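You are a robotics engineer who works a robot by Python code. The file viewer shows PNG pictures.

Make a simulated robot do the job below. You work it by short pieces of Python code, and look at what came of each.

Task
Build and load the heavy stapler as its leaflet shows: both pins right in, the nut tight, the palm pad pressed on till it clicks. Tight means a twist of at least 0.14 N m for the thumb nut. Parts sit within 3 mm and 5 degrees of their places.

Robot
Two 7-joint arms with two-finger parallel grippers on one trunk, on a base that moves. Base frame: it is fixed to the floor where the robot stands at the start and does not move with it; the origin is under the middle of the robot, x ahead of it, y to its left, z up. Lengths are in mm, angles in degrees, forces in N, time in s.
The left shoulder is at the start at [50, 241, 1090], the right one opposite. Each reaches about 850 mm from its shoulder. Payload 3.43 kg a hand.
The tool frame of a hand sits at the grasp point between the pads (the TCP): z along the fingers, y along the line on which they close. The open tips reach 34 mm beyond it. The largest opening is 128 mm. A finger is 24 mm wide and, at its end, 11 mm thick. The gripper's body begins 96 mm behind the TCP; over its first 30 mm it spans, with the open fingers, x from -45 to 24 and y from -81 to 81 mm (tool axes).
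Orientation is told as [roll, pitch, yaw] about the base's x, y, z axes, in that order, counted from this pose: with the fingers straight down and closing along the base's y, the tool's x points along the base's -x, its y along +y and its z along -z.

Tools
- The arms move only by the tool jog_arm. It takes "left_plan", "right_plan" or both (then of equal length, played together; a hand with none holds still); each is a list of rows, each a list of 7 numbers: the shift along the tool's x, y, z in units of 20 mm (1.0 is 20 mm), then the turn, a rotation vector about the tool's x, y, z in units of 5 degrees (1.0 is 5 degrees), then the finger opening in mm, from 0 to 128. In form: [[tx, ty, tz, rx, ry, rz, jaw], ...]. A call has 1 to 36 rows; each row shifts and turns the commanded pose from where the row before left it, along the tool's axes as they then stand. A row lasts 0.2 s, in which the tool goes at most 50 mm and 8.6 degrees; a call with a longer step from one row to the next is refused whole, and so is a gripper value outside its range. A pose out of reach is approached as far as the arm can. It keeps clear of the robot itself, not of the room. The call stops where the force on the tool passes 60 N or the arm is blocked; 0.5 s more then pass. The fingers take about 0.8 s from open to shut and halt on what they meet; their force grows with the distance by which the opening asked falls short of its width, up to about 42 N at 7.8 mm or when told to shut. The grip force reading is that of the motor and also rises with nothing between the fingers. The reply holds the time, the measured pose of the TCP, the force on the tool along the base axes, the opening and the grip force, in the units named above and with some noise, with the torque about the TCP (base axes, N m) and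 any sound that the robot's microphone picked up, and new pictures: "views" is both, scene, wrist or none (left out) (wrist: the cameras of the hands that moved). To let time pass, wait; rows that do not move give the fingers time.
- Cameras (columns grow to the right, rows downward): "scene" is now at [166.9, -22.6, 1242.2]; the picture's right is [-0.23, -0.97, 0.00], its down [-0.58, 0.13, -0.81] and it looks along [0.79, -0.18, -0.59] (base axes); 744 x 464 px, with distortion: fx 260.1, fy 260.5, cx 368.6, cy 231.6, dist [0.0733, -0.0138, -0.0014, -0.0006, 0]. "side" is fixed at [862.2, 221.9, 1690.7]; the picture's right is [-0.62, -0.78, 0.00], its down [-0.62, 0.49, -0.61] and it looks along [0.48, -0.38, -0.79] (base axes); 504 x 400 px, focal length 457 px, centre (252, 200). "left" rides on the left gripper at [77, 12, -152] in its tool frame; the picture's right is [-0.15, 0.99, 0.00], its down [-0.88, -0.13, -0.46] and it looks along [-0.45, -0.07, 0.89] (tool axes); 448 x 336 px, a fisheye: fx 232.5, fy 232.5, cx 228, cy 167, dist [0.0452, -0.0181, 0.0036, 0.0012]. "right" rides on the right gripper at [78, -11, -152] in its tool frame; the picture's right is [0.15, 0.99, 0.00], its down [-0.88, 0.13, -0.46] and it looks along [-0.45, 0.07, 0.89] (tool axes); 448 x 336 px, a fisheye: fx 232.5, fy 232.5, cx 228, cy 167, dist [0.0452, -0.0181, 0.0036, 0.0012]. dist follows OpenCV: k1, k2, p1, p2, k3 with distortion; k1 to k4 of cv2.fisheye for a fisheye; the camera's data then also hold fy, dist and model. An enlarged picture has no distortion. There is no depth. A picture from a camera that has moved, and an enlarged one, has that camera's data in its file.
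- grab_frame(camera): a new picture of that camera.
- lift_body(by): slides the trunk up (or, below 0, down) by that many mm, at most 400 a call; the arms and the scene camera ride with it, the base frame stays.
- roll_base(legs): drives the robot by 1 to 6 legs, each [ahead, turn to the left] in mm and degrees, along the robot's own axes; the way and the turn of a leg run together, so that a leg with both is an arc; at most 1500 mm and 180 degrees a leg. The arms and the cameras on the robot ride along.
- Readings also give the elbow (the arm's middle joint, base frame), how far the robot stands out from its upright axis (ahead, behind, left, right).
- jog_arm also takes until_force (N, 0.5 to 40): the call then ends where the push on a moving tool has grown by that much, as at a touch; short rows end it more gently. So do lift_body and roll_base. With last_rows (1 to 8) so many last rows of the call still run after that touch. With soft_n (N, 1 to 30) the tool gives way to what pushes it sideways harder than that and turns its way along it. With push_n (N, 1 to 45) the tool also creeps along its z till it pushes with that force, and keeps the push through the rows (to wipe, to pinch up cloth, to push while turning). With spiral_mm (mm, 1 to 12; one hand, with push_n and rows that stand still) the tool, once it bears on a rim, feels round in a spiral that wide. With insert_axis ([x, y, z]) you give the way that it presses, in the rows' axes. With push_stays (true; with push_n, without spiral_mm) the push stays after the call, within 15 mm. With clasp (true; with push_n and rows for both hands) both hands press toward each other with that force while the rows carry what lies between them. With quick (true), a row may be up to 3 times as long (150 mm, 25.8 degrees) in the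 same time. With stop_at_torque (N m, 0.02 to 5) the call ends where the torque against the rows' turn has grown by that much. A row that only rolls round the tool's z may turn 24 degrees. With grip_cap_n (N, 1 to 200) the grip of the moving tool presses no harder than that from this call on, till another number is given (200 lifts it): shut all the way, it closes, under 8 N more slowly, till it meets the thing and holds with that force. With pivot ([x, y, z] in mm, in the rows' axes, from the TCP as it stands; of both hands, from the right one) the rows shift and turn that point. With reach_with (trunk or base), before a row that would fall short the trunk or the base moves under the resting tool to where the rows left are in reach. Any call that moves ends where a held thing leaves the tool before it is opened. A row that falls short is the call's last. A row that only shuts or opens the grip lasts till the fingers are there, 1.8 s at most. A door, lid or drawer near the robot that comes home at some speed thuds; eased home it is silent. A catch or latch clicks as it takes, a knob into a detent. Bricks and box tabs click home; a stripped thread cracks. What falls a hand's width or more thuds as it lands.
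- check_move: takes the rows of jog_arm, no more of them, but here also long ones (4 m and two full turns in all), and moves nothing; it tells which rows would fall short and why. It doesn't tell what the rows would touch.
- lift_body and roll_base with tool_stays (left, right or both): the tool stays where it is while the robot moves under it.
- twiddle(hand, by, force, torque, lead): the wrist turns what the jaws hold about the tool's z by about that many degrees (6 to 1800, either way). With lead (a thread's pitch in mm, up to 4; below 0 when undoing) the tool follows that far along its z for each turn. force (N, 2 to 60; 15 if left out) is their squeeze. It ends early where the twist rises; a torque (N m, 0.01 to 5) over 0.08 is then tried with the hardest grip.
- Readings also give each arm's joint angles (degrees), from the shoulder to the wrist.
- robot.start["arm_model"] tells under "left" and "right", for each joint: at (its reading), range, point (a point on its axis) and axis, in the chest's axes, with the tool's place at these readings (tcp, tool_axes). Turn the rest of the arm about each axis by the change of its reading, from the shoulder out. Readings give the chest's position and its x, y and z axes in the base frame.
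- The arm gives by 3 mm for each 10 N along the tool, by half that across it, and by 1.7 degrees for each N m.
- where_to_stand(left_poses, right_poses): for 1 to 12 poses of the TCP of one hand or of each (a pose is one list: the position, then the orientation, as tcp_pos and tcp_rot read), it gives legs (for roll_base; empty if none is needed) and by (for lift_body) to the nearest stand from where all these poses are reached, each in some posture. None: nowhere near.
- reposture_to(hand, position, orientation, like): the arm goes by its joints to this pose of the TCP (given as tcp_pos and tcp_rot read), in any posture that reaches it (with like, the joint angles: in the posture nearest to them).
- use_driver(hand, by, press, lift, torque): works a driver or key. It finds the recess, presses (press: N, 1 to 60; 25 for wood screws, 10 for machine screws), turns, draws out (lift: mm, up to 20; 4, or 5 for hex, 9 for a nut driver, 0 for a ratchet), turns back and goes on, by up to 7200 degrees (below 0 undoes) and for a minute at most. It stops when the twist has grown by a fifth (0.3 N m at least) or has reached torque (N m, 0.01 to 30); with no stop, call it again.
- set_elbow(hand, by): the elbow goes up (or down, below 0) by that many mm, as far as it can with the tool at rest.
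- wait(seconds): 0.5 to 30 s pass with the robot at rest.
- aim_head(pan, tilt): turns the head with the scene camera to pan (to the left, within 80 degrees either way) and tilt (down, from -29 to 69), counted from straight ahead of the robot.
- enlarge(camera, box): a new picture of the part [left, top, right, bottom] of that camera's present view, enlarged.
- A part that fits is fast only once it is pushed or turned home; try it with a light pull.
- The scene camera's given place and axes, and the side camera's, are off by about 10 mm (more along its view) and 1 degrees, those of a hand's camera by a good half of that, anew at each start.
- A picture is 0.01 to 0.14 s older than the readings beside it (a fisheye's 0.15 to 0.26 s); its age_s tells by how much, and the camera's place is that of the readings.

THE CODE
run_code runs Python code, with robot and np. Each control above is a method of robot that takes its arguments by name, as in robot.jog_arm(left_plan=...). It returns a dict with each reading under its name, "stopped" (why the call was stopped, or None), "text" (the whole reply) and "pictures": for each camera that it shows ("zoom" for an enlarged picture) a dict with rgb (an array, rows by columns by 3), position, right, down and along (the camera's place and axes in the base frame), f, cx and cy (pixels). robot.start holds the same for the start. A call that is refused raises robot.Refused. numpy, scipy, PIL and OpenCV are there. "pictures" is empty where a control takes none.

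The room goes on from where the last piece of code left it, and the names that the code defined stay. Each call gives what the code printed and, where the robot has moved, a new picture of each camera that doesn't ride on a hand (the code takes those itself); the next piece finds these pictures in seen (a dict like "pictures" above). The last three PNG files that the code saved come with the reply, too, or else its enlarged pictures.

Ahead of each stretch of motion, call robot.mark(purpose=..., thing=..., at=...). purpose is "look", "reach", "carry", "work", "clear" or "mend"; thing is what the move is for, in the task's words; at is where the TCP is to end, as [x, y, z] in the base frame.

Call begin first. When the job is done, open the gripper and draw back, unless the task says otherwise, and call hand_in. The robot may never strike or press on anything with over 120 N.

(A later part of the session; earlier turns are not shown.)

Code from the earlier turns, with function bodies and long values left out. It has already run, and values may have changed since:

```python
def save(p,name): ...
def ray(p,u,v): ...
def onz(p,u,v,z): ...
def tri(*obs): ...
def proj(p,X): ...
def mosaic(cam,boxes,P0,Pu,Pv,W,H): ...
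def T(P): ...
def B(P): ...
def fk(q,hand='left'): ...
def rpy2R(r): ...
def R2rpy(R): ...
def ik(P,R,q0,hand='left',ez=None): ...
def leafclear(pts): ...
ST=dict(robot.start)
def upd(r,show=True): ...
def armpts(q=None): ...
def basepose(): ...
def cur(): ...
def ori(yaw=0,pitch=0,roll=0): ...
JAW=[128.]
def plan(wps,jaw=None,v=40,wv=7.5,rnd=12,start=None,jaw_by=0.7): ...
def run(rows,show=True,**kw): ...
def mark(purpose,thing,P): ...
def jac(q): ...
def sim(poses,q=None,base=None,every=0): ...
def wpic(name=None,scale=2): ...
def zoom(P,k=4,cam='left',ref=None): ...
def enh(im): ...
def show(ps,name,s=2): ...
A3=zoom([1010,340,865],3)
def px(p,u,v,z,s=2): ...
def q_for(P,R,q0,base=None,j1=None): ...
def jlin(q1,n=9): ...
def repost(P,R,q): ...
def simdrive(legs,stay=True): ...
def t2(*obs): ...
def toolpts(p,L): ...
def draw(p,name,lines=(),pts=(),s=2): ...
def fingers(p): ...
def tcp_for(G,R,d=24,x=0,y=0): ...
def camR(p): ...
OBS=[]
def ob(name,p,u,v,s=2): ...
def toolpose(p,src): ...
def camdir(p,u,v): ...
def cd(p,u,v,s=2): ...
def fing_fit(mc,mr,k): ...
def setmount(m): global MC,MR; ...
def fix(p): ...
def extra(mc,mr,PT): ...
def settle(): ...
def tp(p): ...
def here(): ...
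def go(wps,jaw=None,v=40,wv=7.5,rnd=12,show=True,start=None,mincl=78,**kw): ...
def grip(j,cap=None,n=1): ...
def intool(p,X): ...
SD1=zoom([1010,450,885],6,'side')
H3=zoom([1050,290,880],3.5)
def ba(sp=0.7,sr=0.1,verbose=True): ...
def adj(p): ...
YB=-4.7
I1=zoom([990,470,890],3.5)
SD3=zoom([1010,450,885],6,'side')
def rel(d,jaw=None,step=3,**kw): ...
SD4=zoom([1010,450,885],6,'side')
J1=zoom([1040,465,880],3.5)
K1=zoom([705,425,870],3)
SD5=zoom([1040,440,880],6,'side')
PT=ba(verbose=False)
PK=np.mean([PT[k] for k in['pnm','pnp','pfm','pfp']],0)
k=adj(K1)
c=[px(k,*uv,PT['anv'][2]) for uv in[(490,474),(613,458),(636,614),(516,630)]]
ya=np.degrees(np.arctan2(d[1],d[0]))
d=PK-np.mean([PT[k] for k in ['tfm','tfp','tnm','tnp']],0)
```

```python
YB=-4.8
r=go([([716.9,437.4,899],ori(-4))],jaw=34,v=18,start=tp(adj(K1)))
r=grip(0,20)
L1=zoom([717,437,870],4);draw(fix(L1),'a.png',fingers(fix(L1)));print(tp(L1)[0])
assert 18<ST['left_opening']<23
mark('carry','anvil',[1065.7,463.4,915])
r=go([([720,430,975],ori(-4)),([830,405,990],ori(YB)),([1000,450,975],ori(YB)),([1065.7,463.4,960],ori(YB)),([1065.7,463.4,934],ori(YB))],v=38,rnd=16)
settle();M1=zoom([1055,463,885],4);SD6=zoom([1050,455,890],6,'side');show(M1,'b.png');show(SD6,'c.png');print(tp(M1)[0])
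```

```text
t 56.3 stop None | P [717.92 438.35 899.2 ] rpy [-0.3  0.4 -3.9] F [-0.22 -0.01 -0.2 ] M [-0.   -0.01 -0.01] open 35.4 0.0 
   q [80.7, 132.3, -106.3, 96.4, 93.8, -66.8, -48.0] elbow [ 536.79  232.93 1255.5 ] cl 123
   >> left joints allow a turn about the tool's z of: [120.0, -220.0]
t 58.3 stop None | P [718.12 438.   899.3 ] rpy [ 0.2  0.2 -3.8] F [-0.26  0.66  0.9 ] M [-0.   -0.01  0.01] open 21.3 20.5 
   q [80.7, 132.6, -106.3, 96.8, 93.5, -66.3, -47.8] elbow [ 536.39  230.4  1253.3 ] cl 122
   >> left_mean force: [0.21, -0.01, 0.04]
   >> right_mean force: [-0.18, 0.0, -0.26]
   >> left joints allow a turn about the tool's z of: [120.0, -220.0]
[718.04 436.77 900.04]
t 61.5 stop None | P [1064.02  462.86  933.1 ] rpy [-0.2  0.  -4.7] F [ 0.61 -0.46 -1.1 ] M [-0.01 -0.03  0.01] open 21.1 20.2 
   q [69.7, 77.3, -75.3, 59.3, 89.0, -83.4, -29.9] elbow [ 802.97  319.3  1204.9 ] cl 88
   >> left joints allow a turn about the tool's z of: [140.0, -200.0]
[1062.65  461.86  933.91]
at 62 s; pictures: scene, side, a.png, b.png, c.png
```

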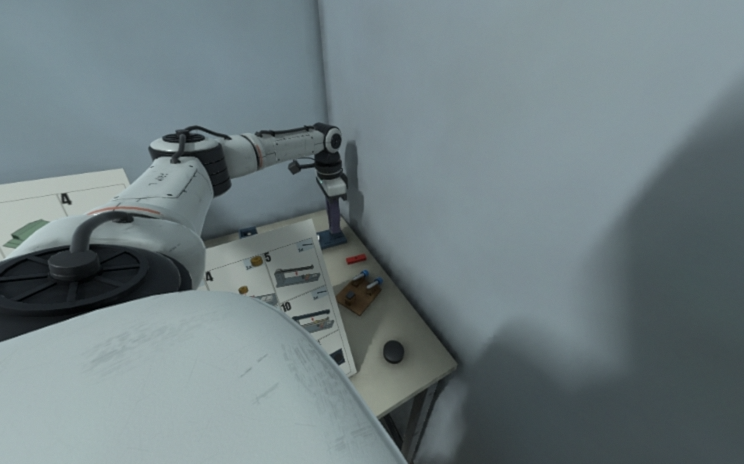

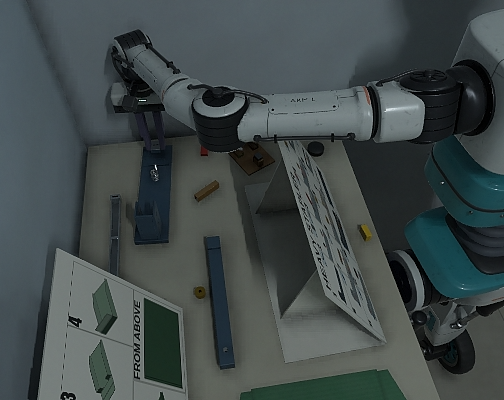

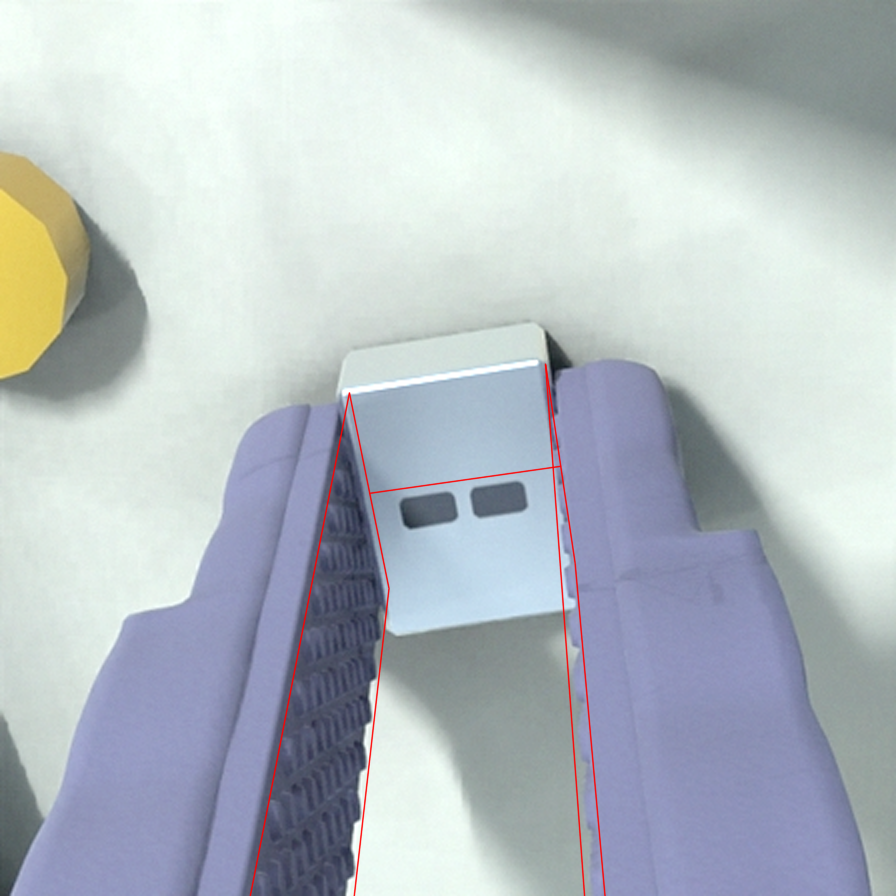

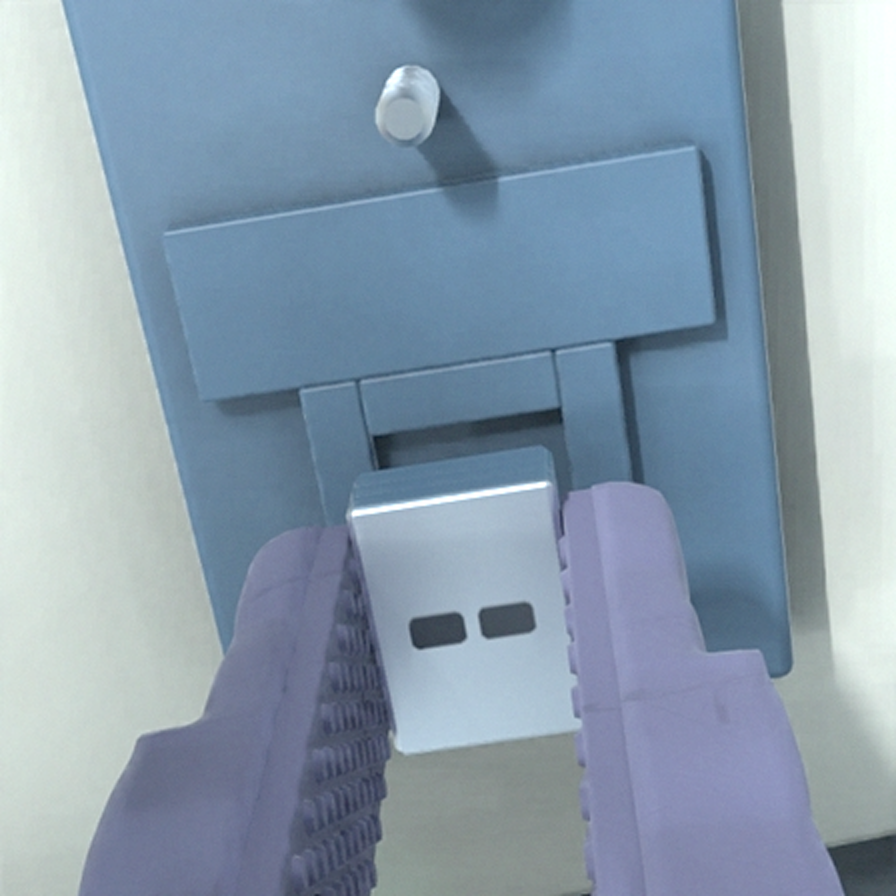

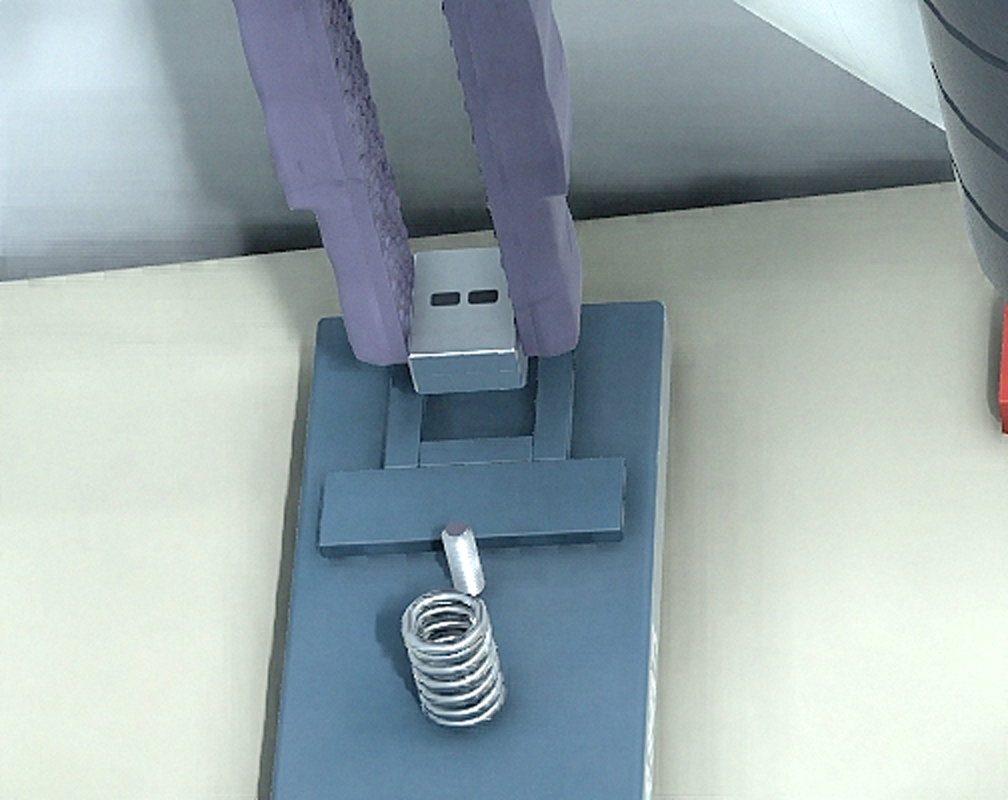

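```python
OBS[:]=[o for o in OBS if not(o[0]=='stud' and o[1] is SD1)]
for n,L in {'anvM':[(M1,473,625),(SD6,463.5,297.5)],'pnm':[(M1,372,436)],'pnp':[(M1,562,409)],'stud':[(M1,404,119),(SD6,457,529)],'ledm':[(M1,164,234)],'ledge':[(M1,697,147),(SD6,319,546)]}.items():
    for o in L: ob(n,*o)
PT=ba(verbose=False);PK=np.mean([PT[k] for k in['pnm','pnp','pfm','pfp']],0)
d=PK-PT['anvM'];print(PK,PT['anvM'],d,PT['stud'],PT['ledm'],PT['ledge'],tp(adj(M1))[0])
assert np.linalg.norm(d[:2])<5
r=run(rel([d[0],d[1],-7],step=4)+rel([0,0,-15],step=2),until_force=4)
settle();M2=zoom([1055,463,885],4);SD7=zoom([1050,455,890],6,'side');show(M2,'b.png');show(SD7,'c.png');print(tp(M2)[0])
```

```text
cost 47.4 n 108 mount [1.02 3.51 4.54 1.08 0.22 0.87] sd [1.18 0.47 1.64 0.14 0.13 0.09]
bad []
[1064.76  463.29  881.72] [1063.47  462.53  907.85] [  1.29   0.76 -26.14] [1013.01  467.58  894.88] [1020.56  436.9   880.71] [1025.44  496.63  881.13] [1064.06  462.34  934.29]
t 64.7 stop stopped in row 10 (left hand): the force on the tool changed by as much as was asked; the commanded pose now lies on the row's line, as far along as the tool got | P [1066.35  464.63  916.  ] rpy [-0.2  0.  -4.8] F [0.35 0.2  0.6 ] M [-0.02  0.02  0.05] open 21.1 20.0 
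   q [67.5, 76.3, -75.5, 57.8, 89.6, -81.1, -30.5] elbow [ 811.62  318.22 1197.3 ] cl 84
   >> left joints allow a turn about the tool's z of: [140.0, -200.0]
   >> stopped in row 10 (left hand): the force on the tool changed by as much as was asked; the commanded pose now lies on the row's line, as far along as the tool got
[1066.23  462.89  915.51]
at 65 s; pictures: scene, side, b.png, c.png
```

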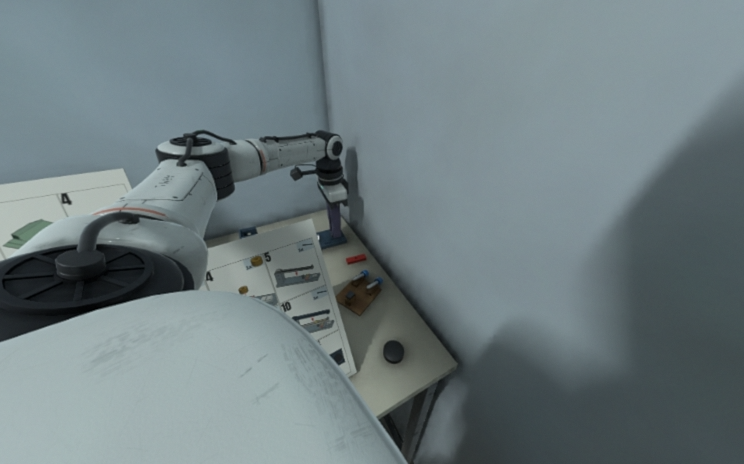

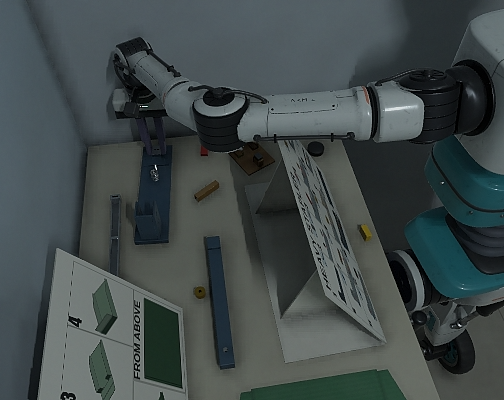

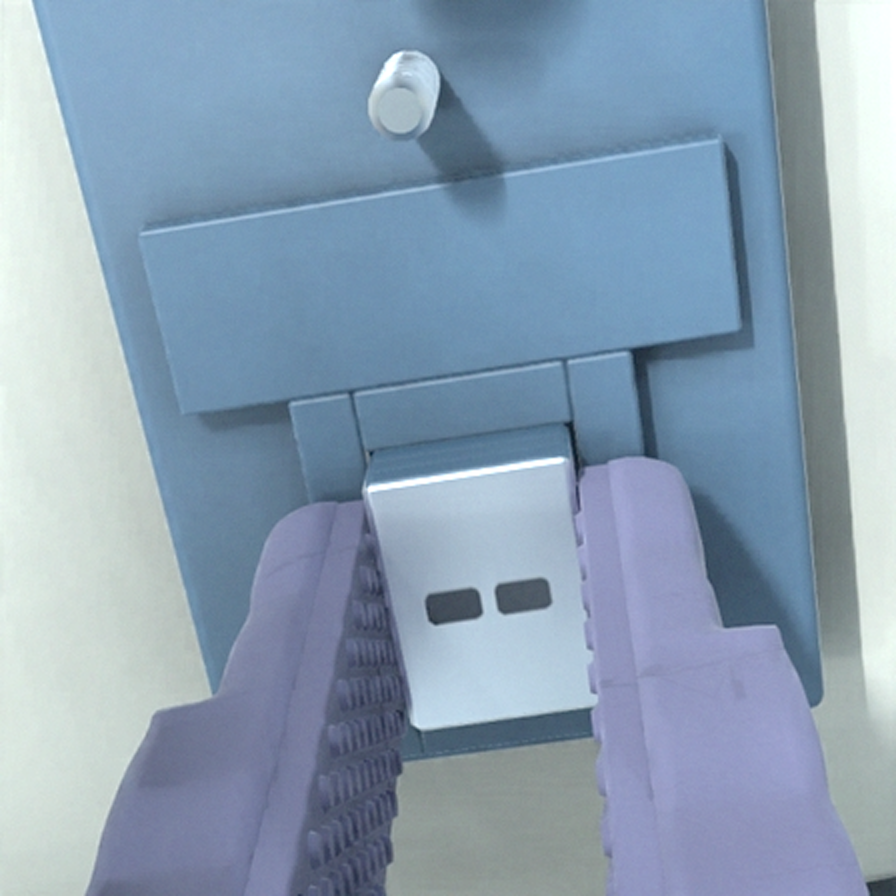

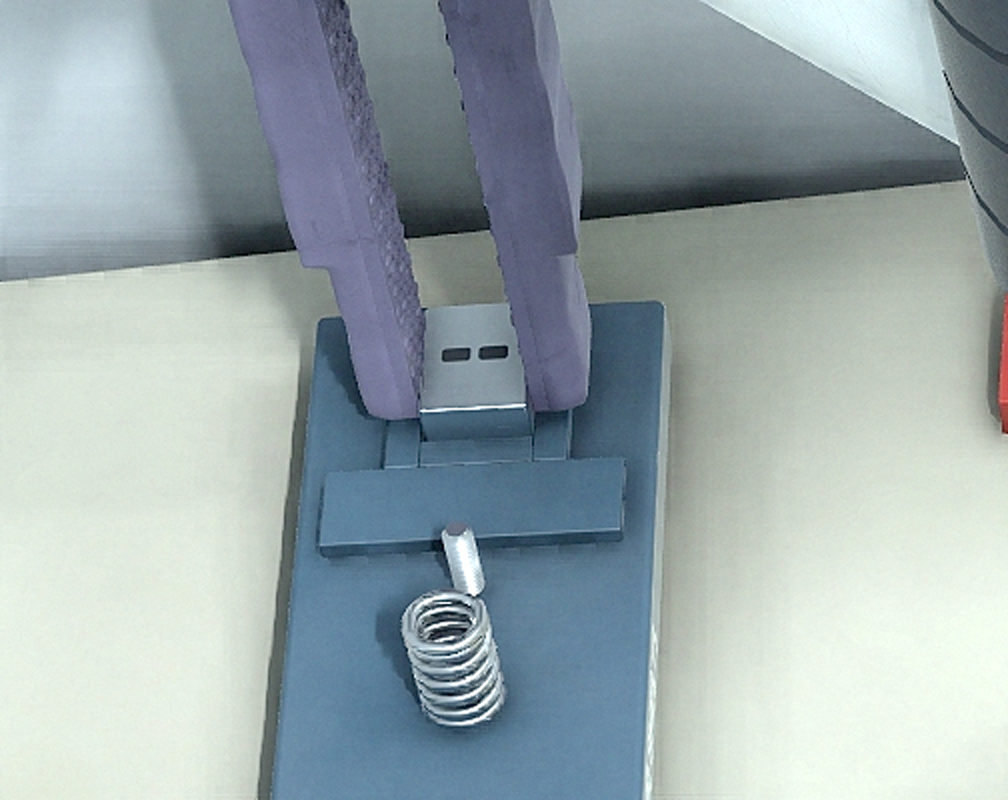

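```python
a=adj(A3);zr=PT['red'][2];c=[px(a,*uv,zr) for uv in[(509,545),(551,543),(558,651),(517,653)]];print(c,PT['red'])
d=c[2]+c[3]-c[0]-c[1];yr=np.degrees(np.arctan2(d[1],d[0]));print(yr)
def dirv(y): return np.array([np.cos(np.radians(y)),np.sin(np.radians(y)),0])
G=PT['red']-21*dirv(yr)
mark('clear','anvil',[1064,460,950])
grip(36,n=2)
mark('reach','red paper stop',[G[0],G[1],898])
r=go([([1064,461,950],ori(YB)),([G[0],G[1]+10,950],ori(yr)),([G[0],G[1],930],ori(yr))],v=30)
settle();N1=zoom(PT['red'],3.5);draw(fix(N1),'a.png',fingers(fix(N1)),[PT['red']]);print(tp(N1)[0])
N2=zoom([1055,255,880],3);show(N2,'b.png');N3=zoom([1040,463,885],3.5);show(N3,'c.png')
```

```text
[array([1049.26,  341.95,  872.72]), array([1051.8 ,  359.21,  872.72]), array([1107.45,  351.47,  872.72]), array([1104.97,  333.82,  872.72])] [1078.41  346.33  872.72]
-8.11100566429038
t 66.1 stop None | P [1066.35  464.63  916.  ] rpy [-0.2  0.  -4.8] F [-0.11 -0.41  0.3 ] M [-0.05  0.01  0.  ] open 36.1 0.1 
   q [67.5, 76.3, -75.5, 57.8, 89.7, -81.1, -30.5] elbow [ 811.62  318.22 1197.3 ] cl 84
   >> left_mean force: [0.02, -0.19, 0.12]
   >> right_mean force: [0.16, -0.03, -0.3]
   >> left joints allow a turn about the tool's z of: [140.0, -200.0]
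t 68.0 stop None | P [1057.27  349.08  929.3 ] rpy [-0.1  0.2 -8.1] F [-0.61 -0.34  0.5 ] M [0.   0.   0.01] open 36.1 0.1 
   q [64.9, 85.1, -74.5, 90.6, 87.9, -80.8, -9.4] elbow [ 761.48  324.2  1213.9 ] cl 96
   >> left joints allow a turn about the tool's z of: [160.0, -180.0]
[1057.33  349.66  928.44]
at 68 s; pictures: scene, side, a.png, b.png, c.png
```

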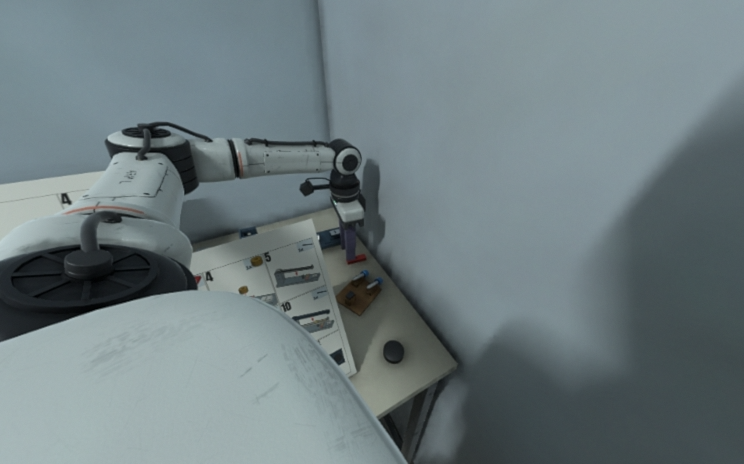

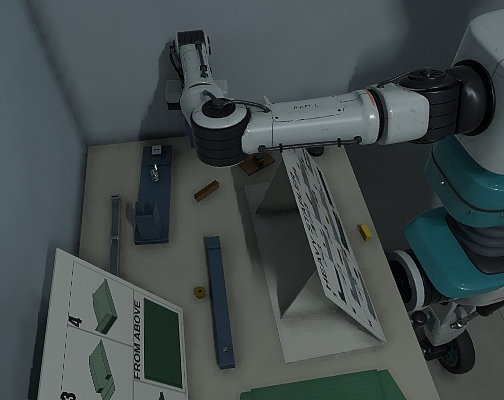

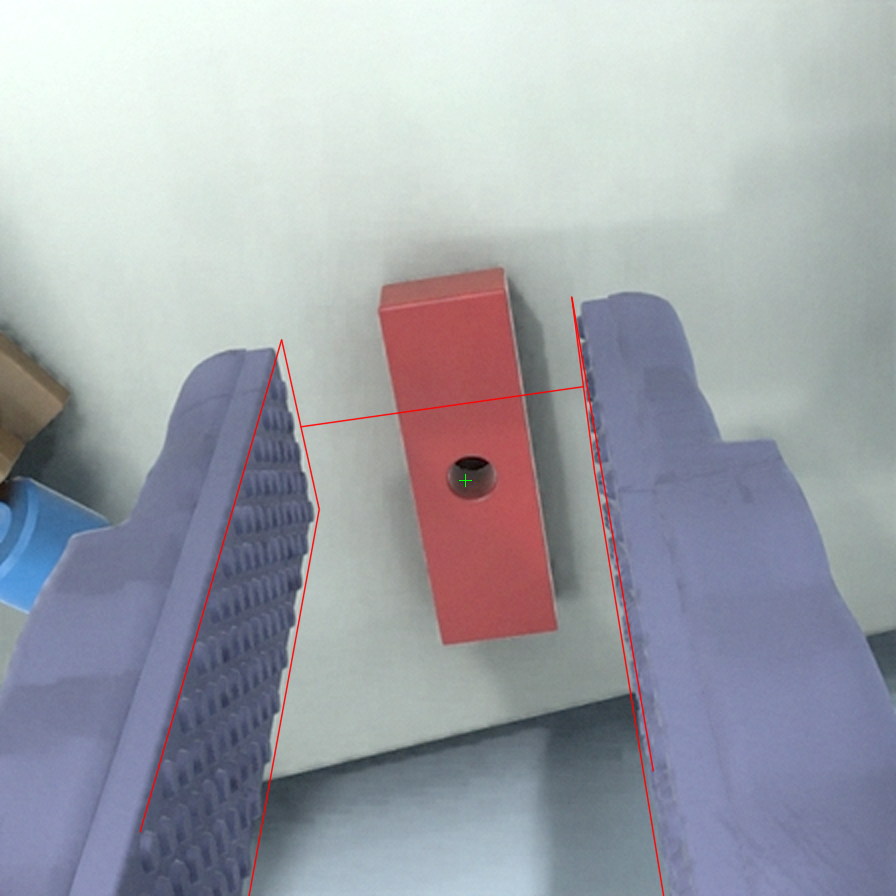

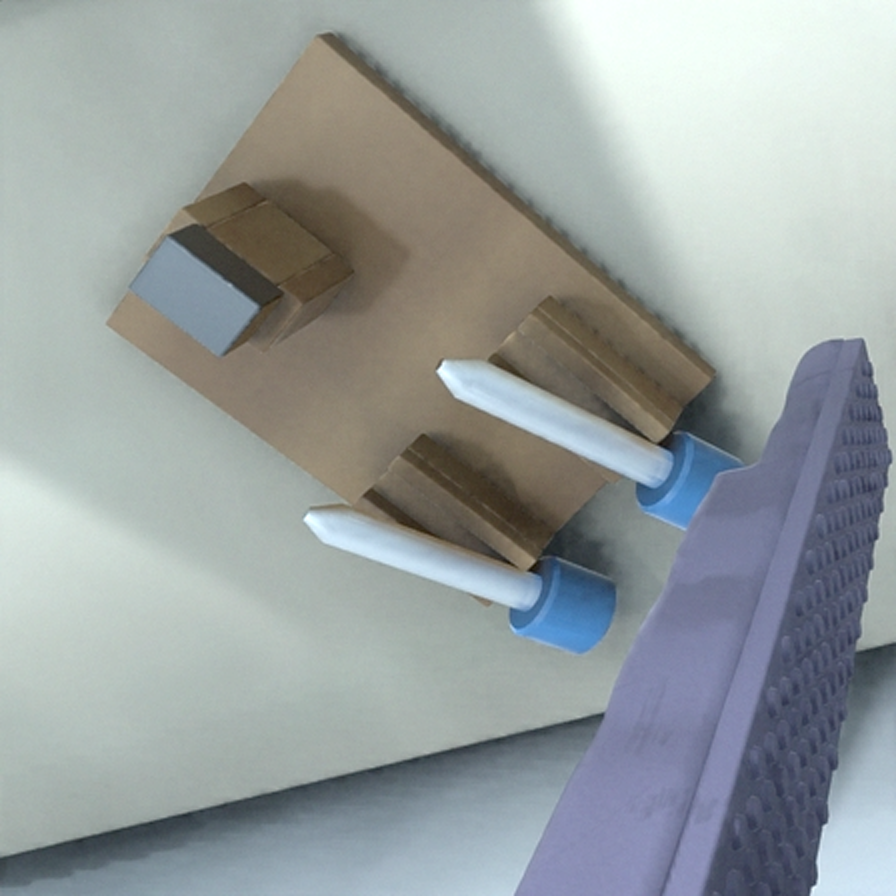

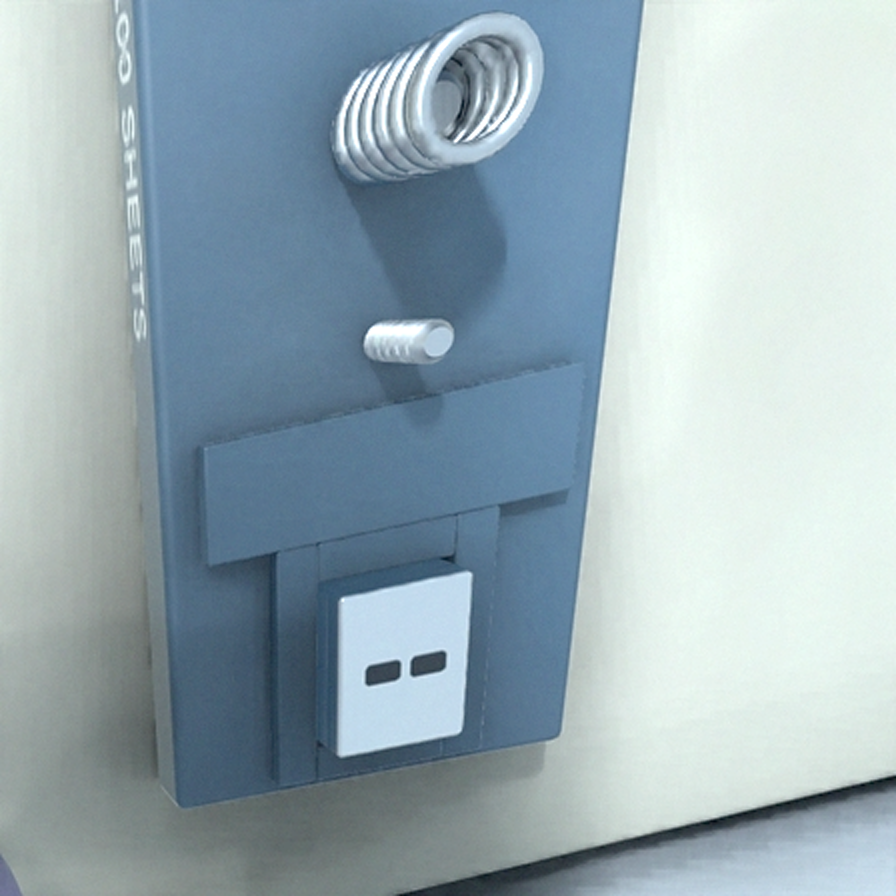

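```python
for n,L in {'red':[(N1,471,479)],'stud':[(N3,438,341)],'ledm':[(N3,204,448)],'ledge':[(N3,585,364)],'anvP':[(N3,405.5,668),(M2,489,601),(SD7,474.5,353)],'stud':[(N3,438,341),(M2,399,110)],
 'pA':[(N2,441,368),(H3,353,430),(A3,293,569)],'pB':[(N2,307,517),(H3,251,517)],'d1':[(N2,169,236),(H3,165,329)],'d2':[(N2,261,304),(H3,227,378)],'d3':[(N2,221,356),(H3,196,407)],'d4':[(N2,129,286),(H3,134,358)],
 'hc1':[(N2,107,323),(H3,108,351)],'hc2':[(N2,320,36),(H3,286,180)]}.items():
    for o in L: ob(n,*o)
ob('ledm',M2,139,234);ob('ledge',M2,723,138)
PT=ba(verbose=False)
for k in ['red','stud','ledm','ledge','anvP','pA','pB','d1','d2','d3','d4','hc1','hc2']: print(k,PT[k])
a=adj(N1);zr=PT['red'][2];c=[px(a,*uv,zr) for uv in[(378,310),(506,291),(557,630),(443,645)]];print(c)
d=c[2]+c[3]-c[0]-c[1];yr=np.degrees(np.arctan2(d[1],d[0]));print(yr)
G=PT['red']-23*dirv(yr)
r=go([([G[0],G[1],899],ori(yr))],jaw=31,v=18,start=tp(a))
r=grip(0,22)
O1=zoom(PT['red'],4);draw(fix(O1),'a.png',fingers(fix(O1)));print(tp(O1)[0])
```

```text
cost 54.4 n 135 mount [0.72 3.26 4.58 1.02 0.29 0.84] sd [1.16 0.44 1.64 0.13 0.11 0.08]
bad []
red [1079.72  346.2   870.76]
stud [1013.28  467.72  894.04]
ledm [1020.72  437.14  880.2 ]
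ledge [1025.74  496.89  880.31]
anvP [1065.26  463.23  889.31]
pA [1027.28  259.08  896.3 ]
pB [1046.63  220.23  896.85]
d1 [993.25 223.29 890.98]
d2 [1008.13  233.44  893.6 ]
d3 [1014.62  220.44  892.87]
d4 [998.8  211.83 891.78]
hc1 [1006.56  178.74  865.  ]
hc2 [971.25 249.4  862.68]
[array([1050.99,  341.3 ,  870.76]), array([1053.49,  359.09,  870.76]), array([1108.47,  351.33,  870.76]), array([1106.07,  333.73,  870.76])]
-7.923965925803771
t 69.6 stop None | P [1055.84  351.61  899.3 ] rpy [ 0.1 -0.4 -8.2] F [-0.28 -0.73  0.2 ] M [0.   0.04 0.04] open 31.6 0.0 
   q [61.6, 84.6, -76.1, 89.7, 87.4, -75.2, -9.7] elbow [ 764.02  320.93 1211.9 ] cl 93
   >> left joints allow a turn about the tool's z of: [160.0, -180.0]
t 70.8 stop None | P [1055.76  351.56  899.2 ] rpy [ 0.1 -0.4 -8.2] F [0.45 0.02 0.5 ] M [ 0.   -0.02  0.02] open 17.1 19.0 
   q [61.6, 84.7, -76.1, 89.7, 87.4, -75.2, -9.7] elbow [ 764.02  320.93 1211.9 ] cl 93
   >> left_mean force: [-0.07, 0.2, -0.14]
   >> right_mean force: [-0.04, -0.03, -0.23]
   >> left joints allow a turn about the tool's z of: [160.0, -180.0]
[1055.68  350.7   899.76]
at 71 s; pictures: scene, side, a.png
```

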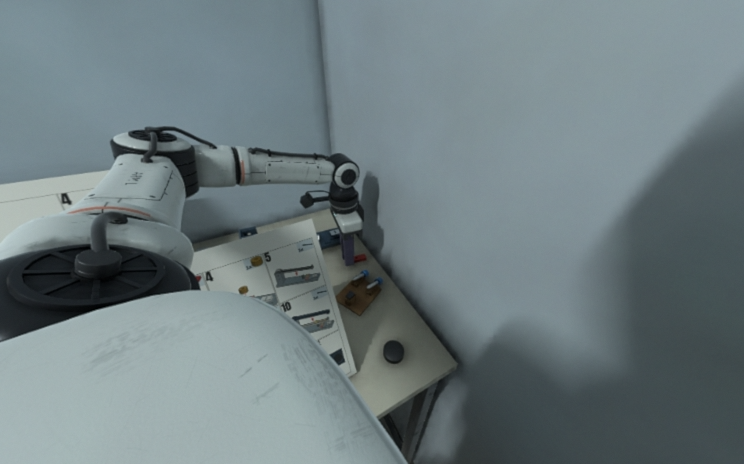

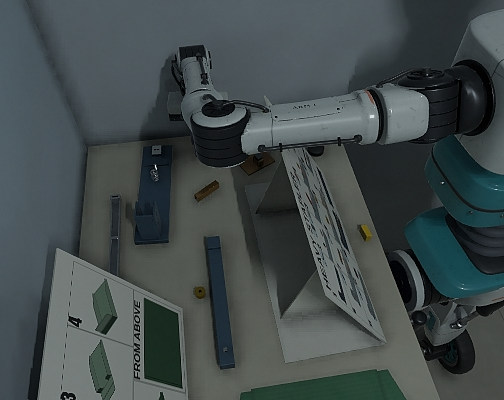

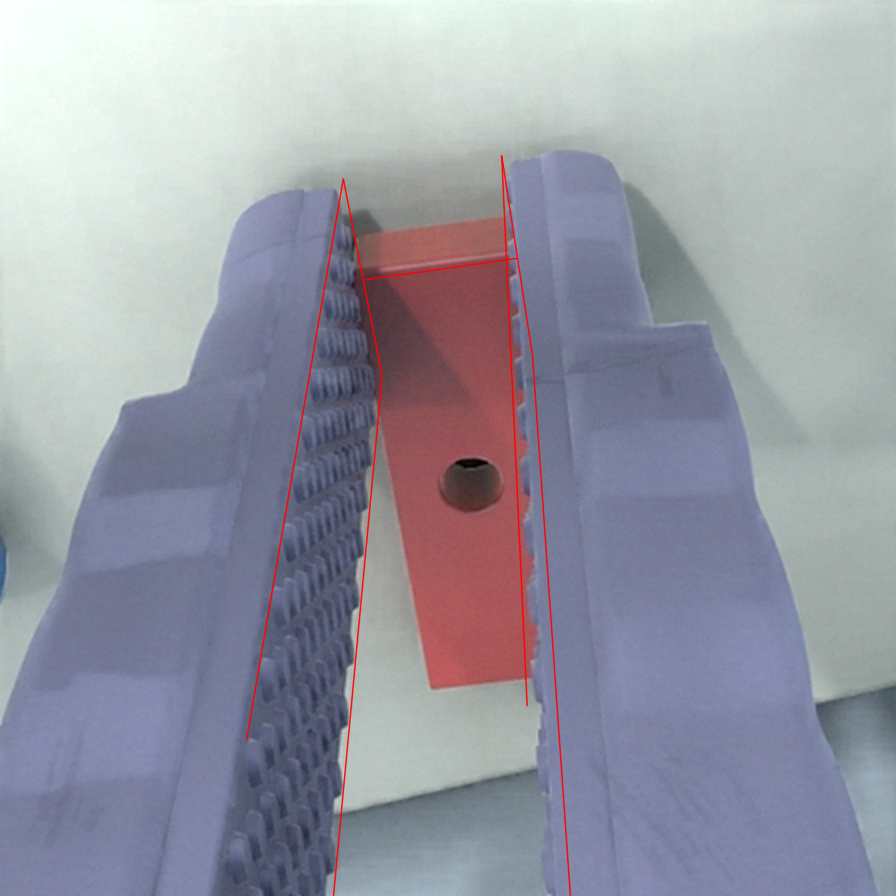

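```python
o=fix(O1);hl=intool(o,px(o,471,485,870.8));print(hl)
Rr=ori(YB+90);Pt=PT['stud']+[0,0,11+12]-Rr@hl;print(Pt)
wps=[([1050,353,940],ori(-8)),([1010,390,960],ori(20)),(Pt+[-3,-15,14],ori(70)),(Pt,Rr)]
rows,poses=plan(wps,start=here());sim(poses,every=3)
print(max((P+R@np.array([x,y,-130]))[0] for P,R in poses for x,y in[(-35,105),(-35,-105),(35,105),(35,-105),(-62,0)]))
mark('carry','red paper stop',Pt-[0,0,30])
r=go(wps,v=30)
settle();P1=zoom([1013,462,895],3.5);SD8=zoom([1030,455,890],6,'side');show(P1,'b.png');show(SD8,'c.png');print(tp(P1)[0]);P1b=zoom([1055,465,885],3);show(P1b,'a.png')
```

```text
[-24.82  -0.33  29.14]
[1010.87  443.02  946.19]
0 [1053.  352.  916.] [ 63.  85. -75.  90.  88. -78. -10.] err 0.0 el [ 759.  323. 1214.] cl 95 min 95
3 [1027.  374.  951.] [ 65.  90. -73.  91.  90. -82.   2.] err 0.0 el [ 734.  323. 1229.] cl 105 min 95
6 [1010.  397.  960.] [ 65.  93. -73.  89.  91. -82.  18.] err 0.1 el [ 721.  322. 1235.] cl 109 min 95
9 [1009.  413.  960.] [ 65.  92. -73.  85.  92. -83.  36.] err 0.1 el [ 725.  322. 1233.] cl 108 min 95
12 [1008.  429.  959.] [ 66.  91. -73.  81.  92. -83.  54.] err 0.1 el [ 729.  322. 1231.] cl 106 min 95
15 [1011.  443.  946.] [ 65.  89. -74.  76.  92. -81.  65.] err 0.1 el [ 739.  323. 1226.] cl 103 min 95
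1119.4277835254588
t 74.4 stop None | P [1011.59  441.81  945.2 ] rpy [ 0.1 -0.2 85. ] F [-0.41  0.11  0.  ] M [0.   0.   0.01] open 17.1 19.7 
   q [60.8, 89.8, -69.7, 76.9, 91.8, -81.4, 65.5] elbow [ 740.37  322.72 1226.6 ] cl 103
   >> left joints allow a turn about the tool's z of: [230.0, -100.0]
[1013.32  442.67  945.78]
at 75 s; pictures: scene, side, b.png, c.png, a.png
```

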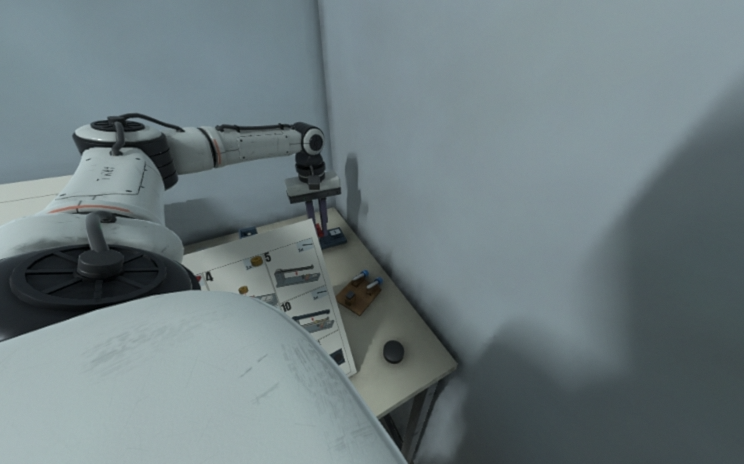

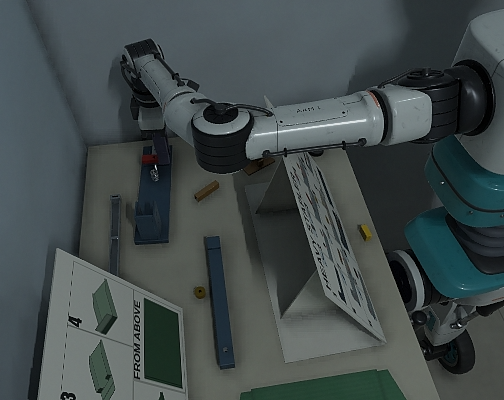

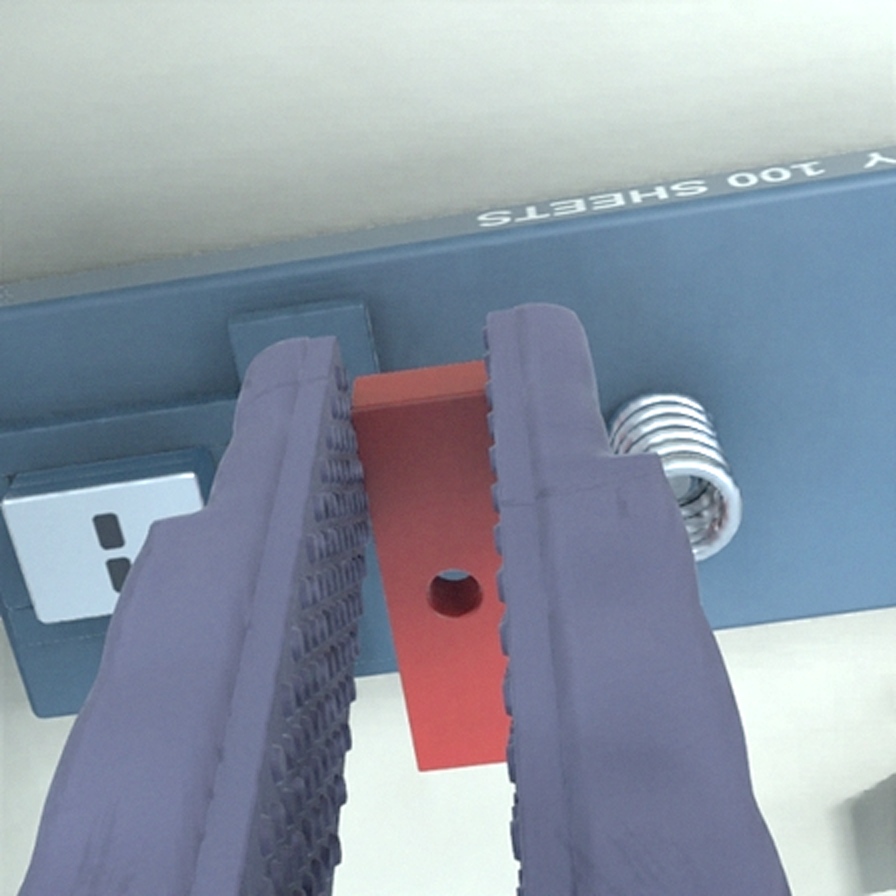

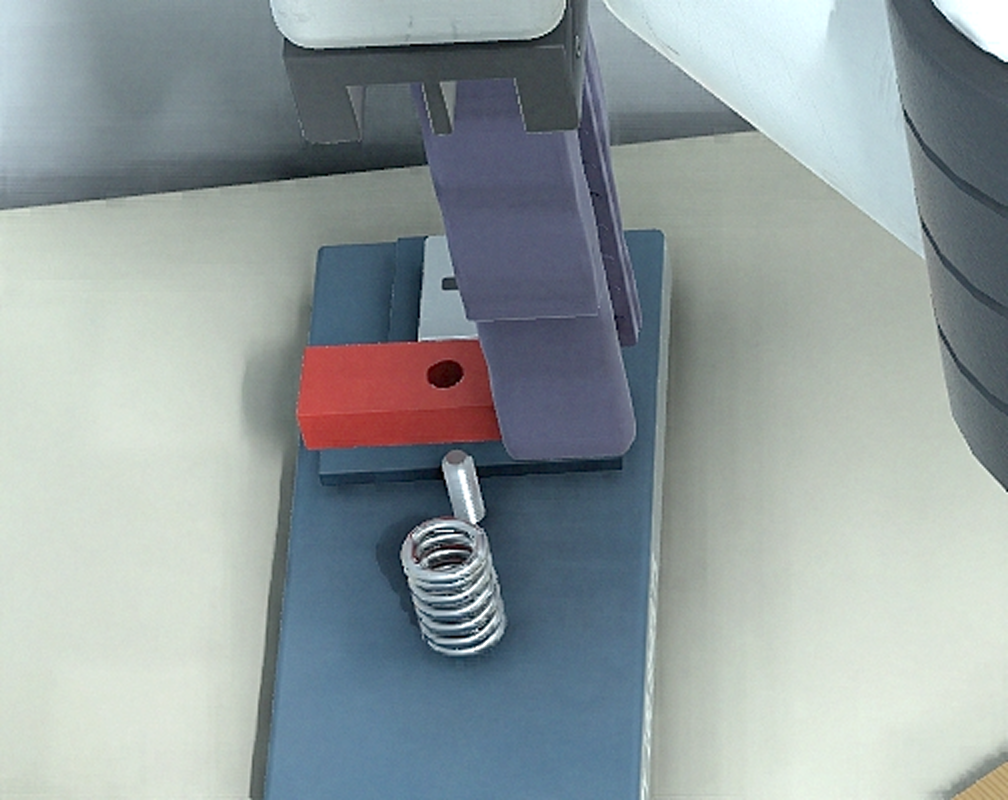

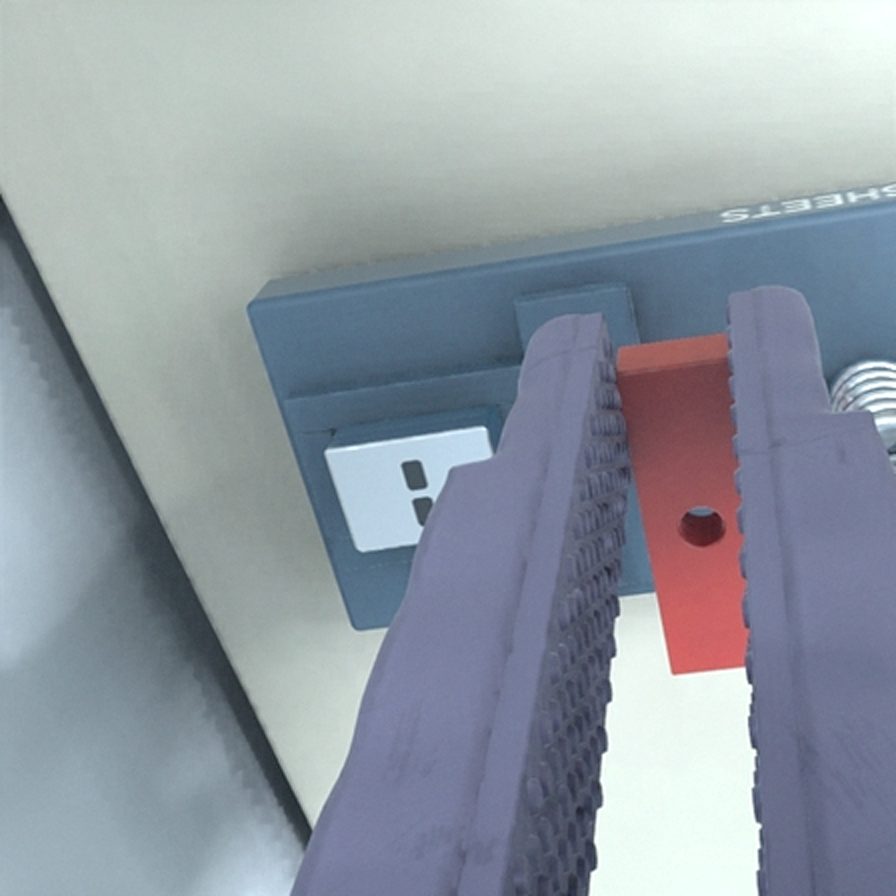

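```python
for n,L in {'redP':[(P1,455,593),(SD8,445,374)],'anvP':[(P1,114,553),(P1b,419.5,493)],'ledm':[(P1,366,307)],'ledm2':[(P1,228,322),(M2,182,414),(M1,202,401),(N3,210,565)]}.items():
    for o in L: ob(n,*o)
PT=ba(verbose=False);d=PT['stud']-PT['redP'];print(PT['stud'],PT['redP'],d,tp(adj(P1))[0],intool(adj(P1),PT['redP']))
s=dict(adj(SD8));s['tool']=adj(P1)['tool'];s['open']=17.1+2*6;draw(s,'a.png',fingers(s))
assert np.linalg.norm(d[:2])<5
r=run(rel([d[0],d[1],-7],step=4)+rel([0,0,-26],step=2.5),until_force=4)
settle();P2=zoom([1013,462,890],3.5);SD9=zoom([1030,455,890],6,'side');show(P2,'b.png');show(SD9,'c.png');print(tp(P2)[0])
```

```text
cost 66.2 n 144 mount [0.76 3.18 4.19 0.96 0.28 0.83] sd [0.62 0.42 1.52 0.12 0.11 0.08]
bad [('ledm', 14, 2.7)]
[1013.4   467.97  894.47] [1014.55  466.42  916.92] [ -1.15   1.54 -22.45] [1012.62  442.12  945.07] [-24.42   0.09  28.1 ]
t 78.3 stop stopped in row 13 (left hand): the force on the tool changed by as much as was asked; the commanded pose now lies on the row's line, as far along as the tool got | P [1011.15  443.4   914.4 ] rpy [ 0.2 -0.4 85.2] F [ 0.77 -0.14 -0.3 ] M [ 0.   -0.01 -0.03] open 17.1 19.3 
   q [57.7, 88.8, -71.7, 75.7, 92.5, -76.2, 65.1] elbow [ 742.34  322.68 1221.5 ] cl 100
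   >> left joints allow a turn about the tool's z of: [230.0, -100.0]
   >> stopped in row 13 (left hand): the force on the tool changed by as much as was asked; the commanded pose now lies on the row's line, as far along as the tool got
[1012.55  444.12  915.49]
at 79 s; pictures: scene, side, a.png, b.png, c.png
```

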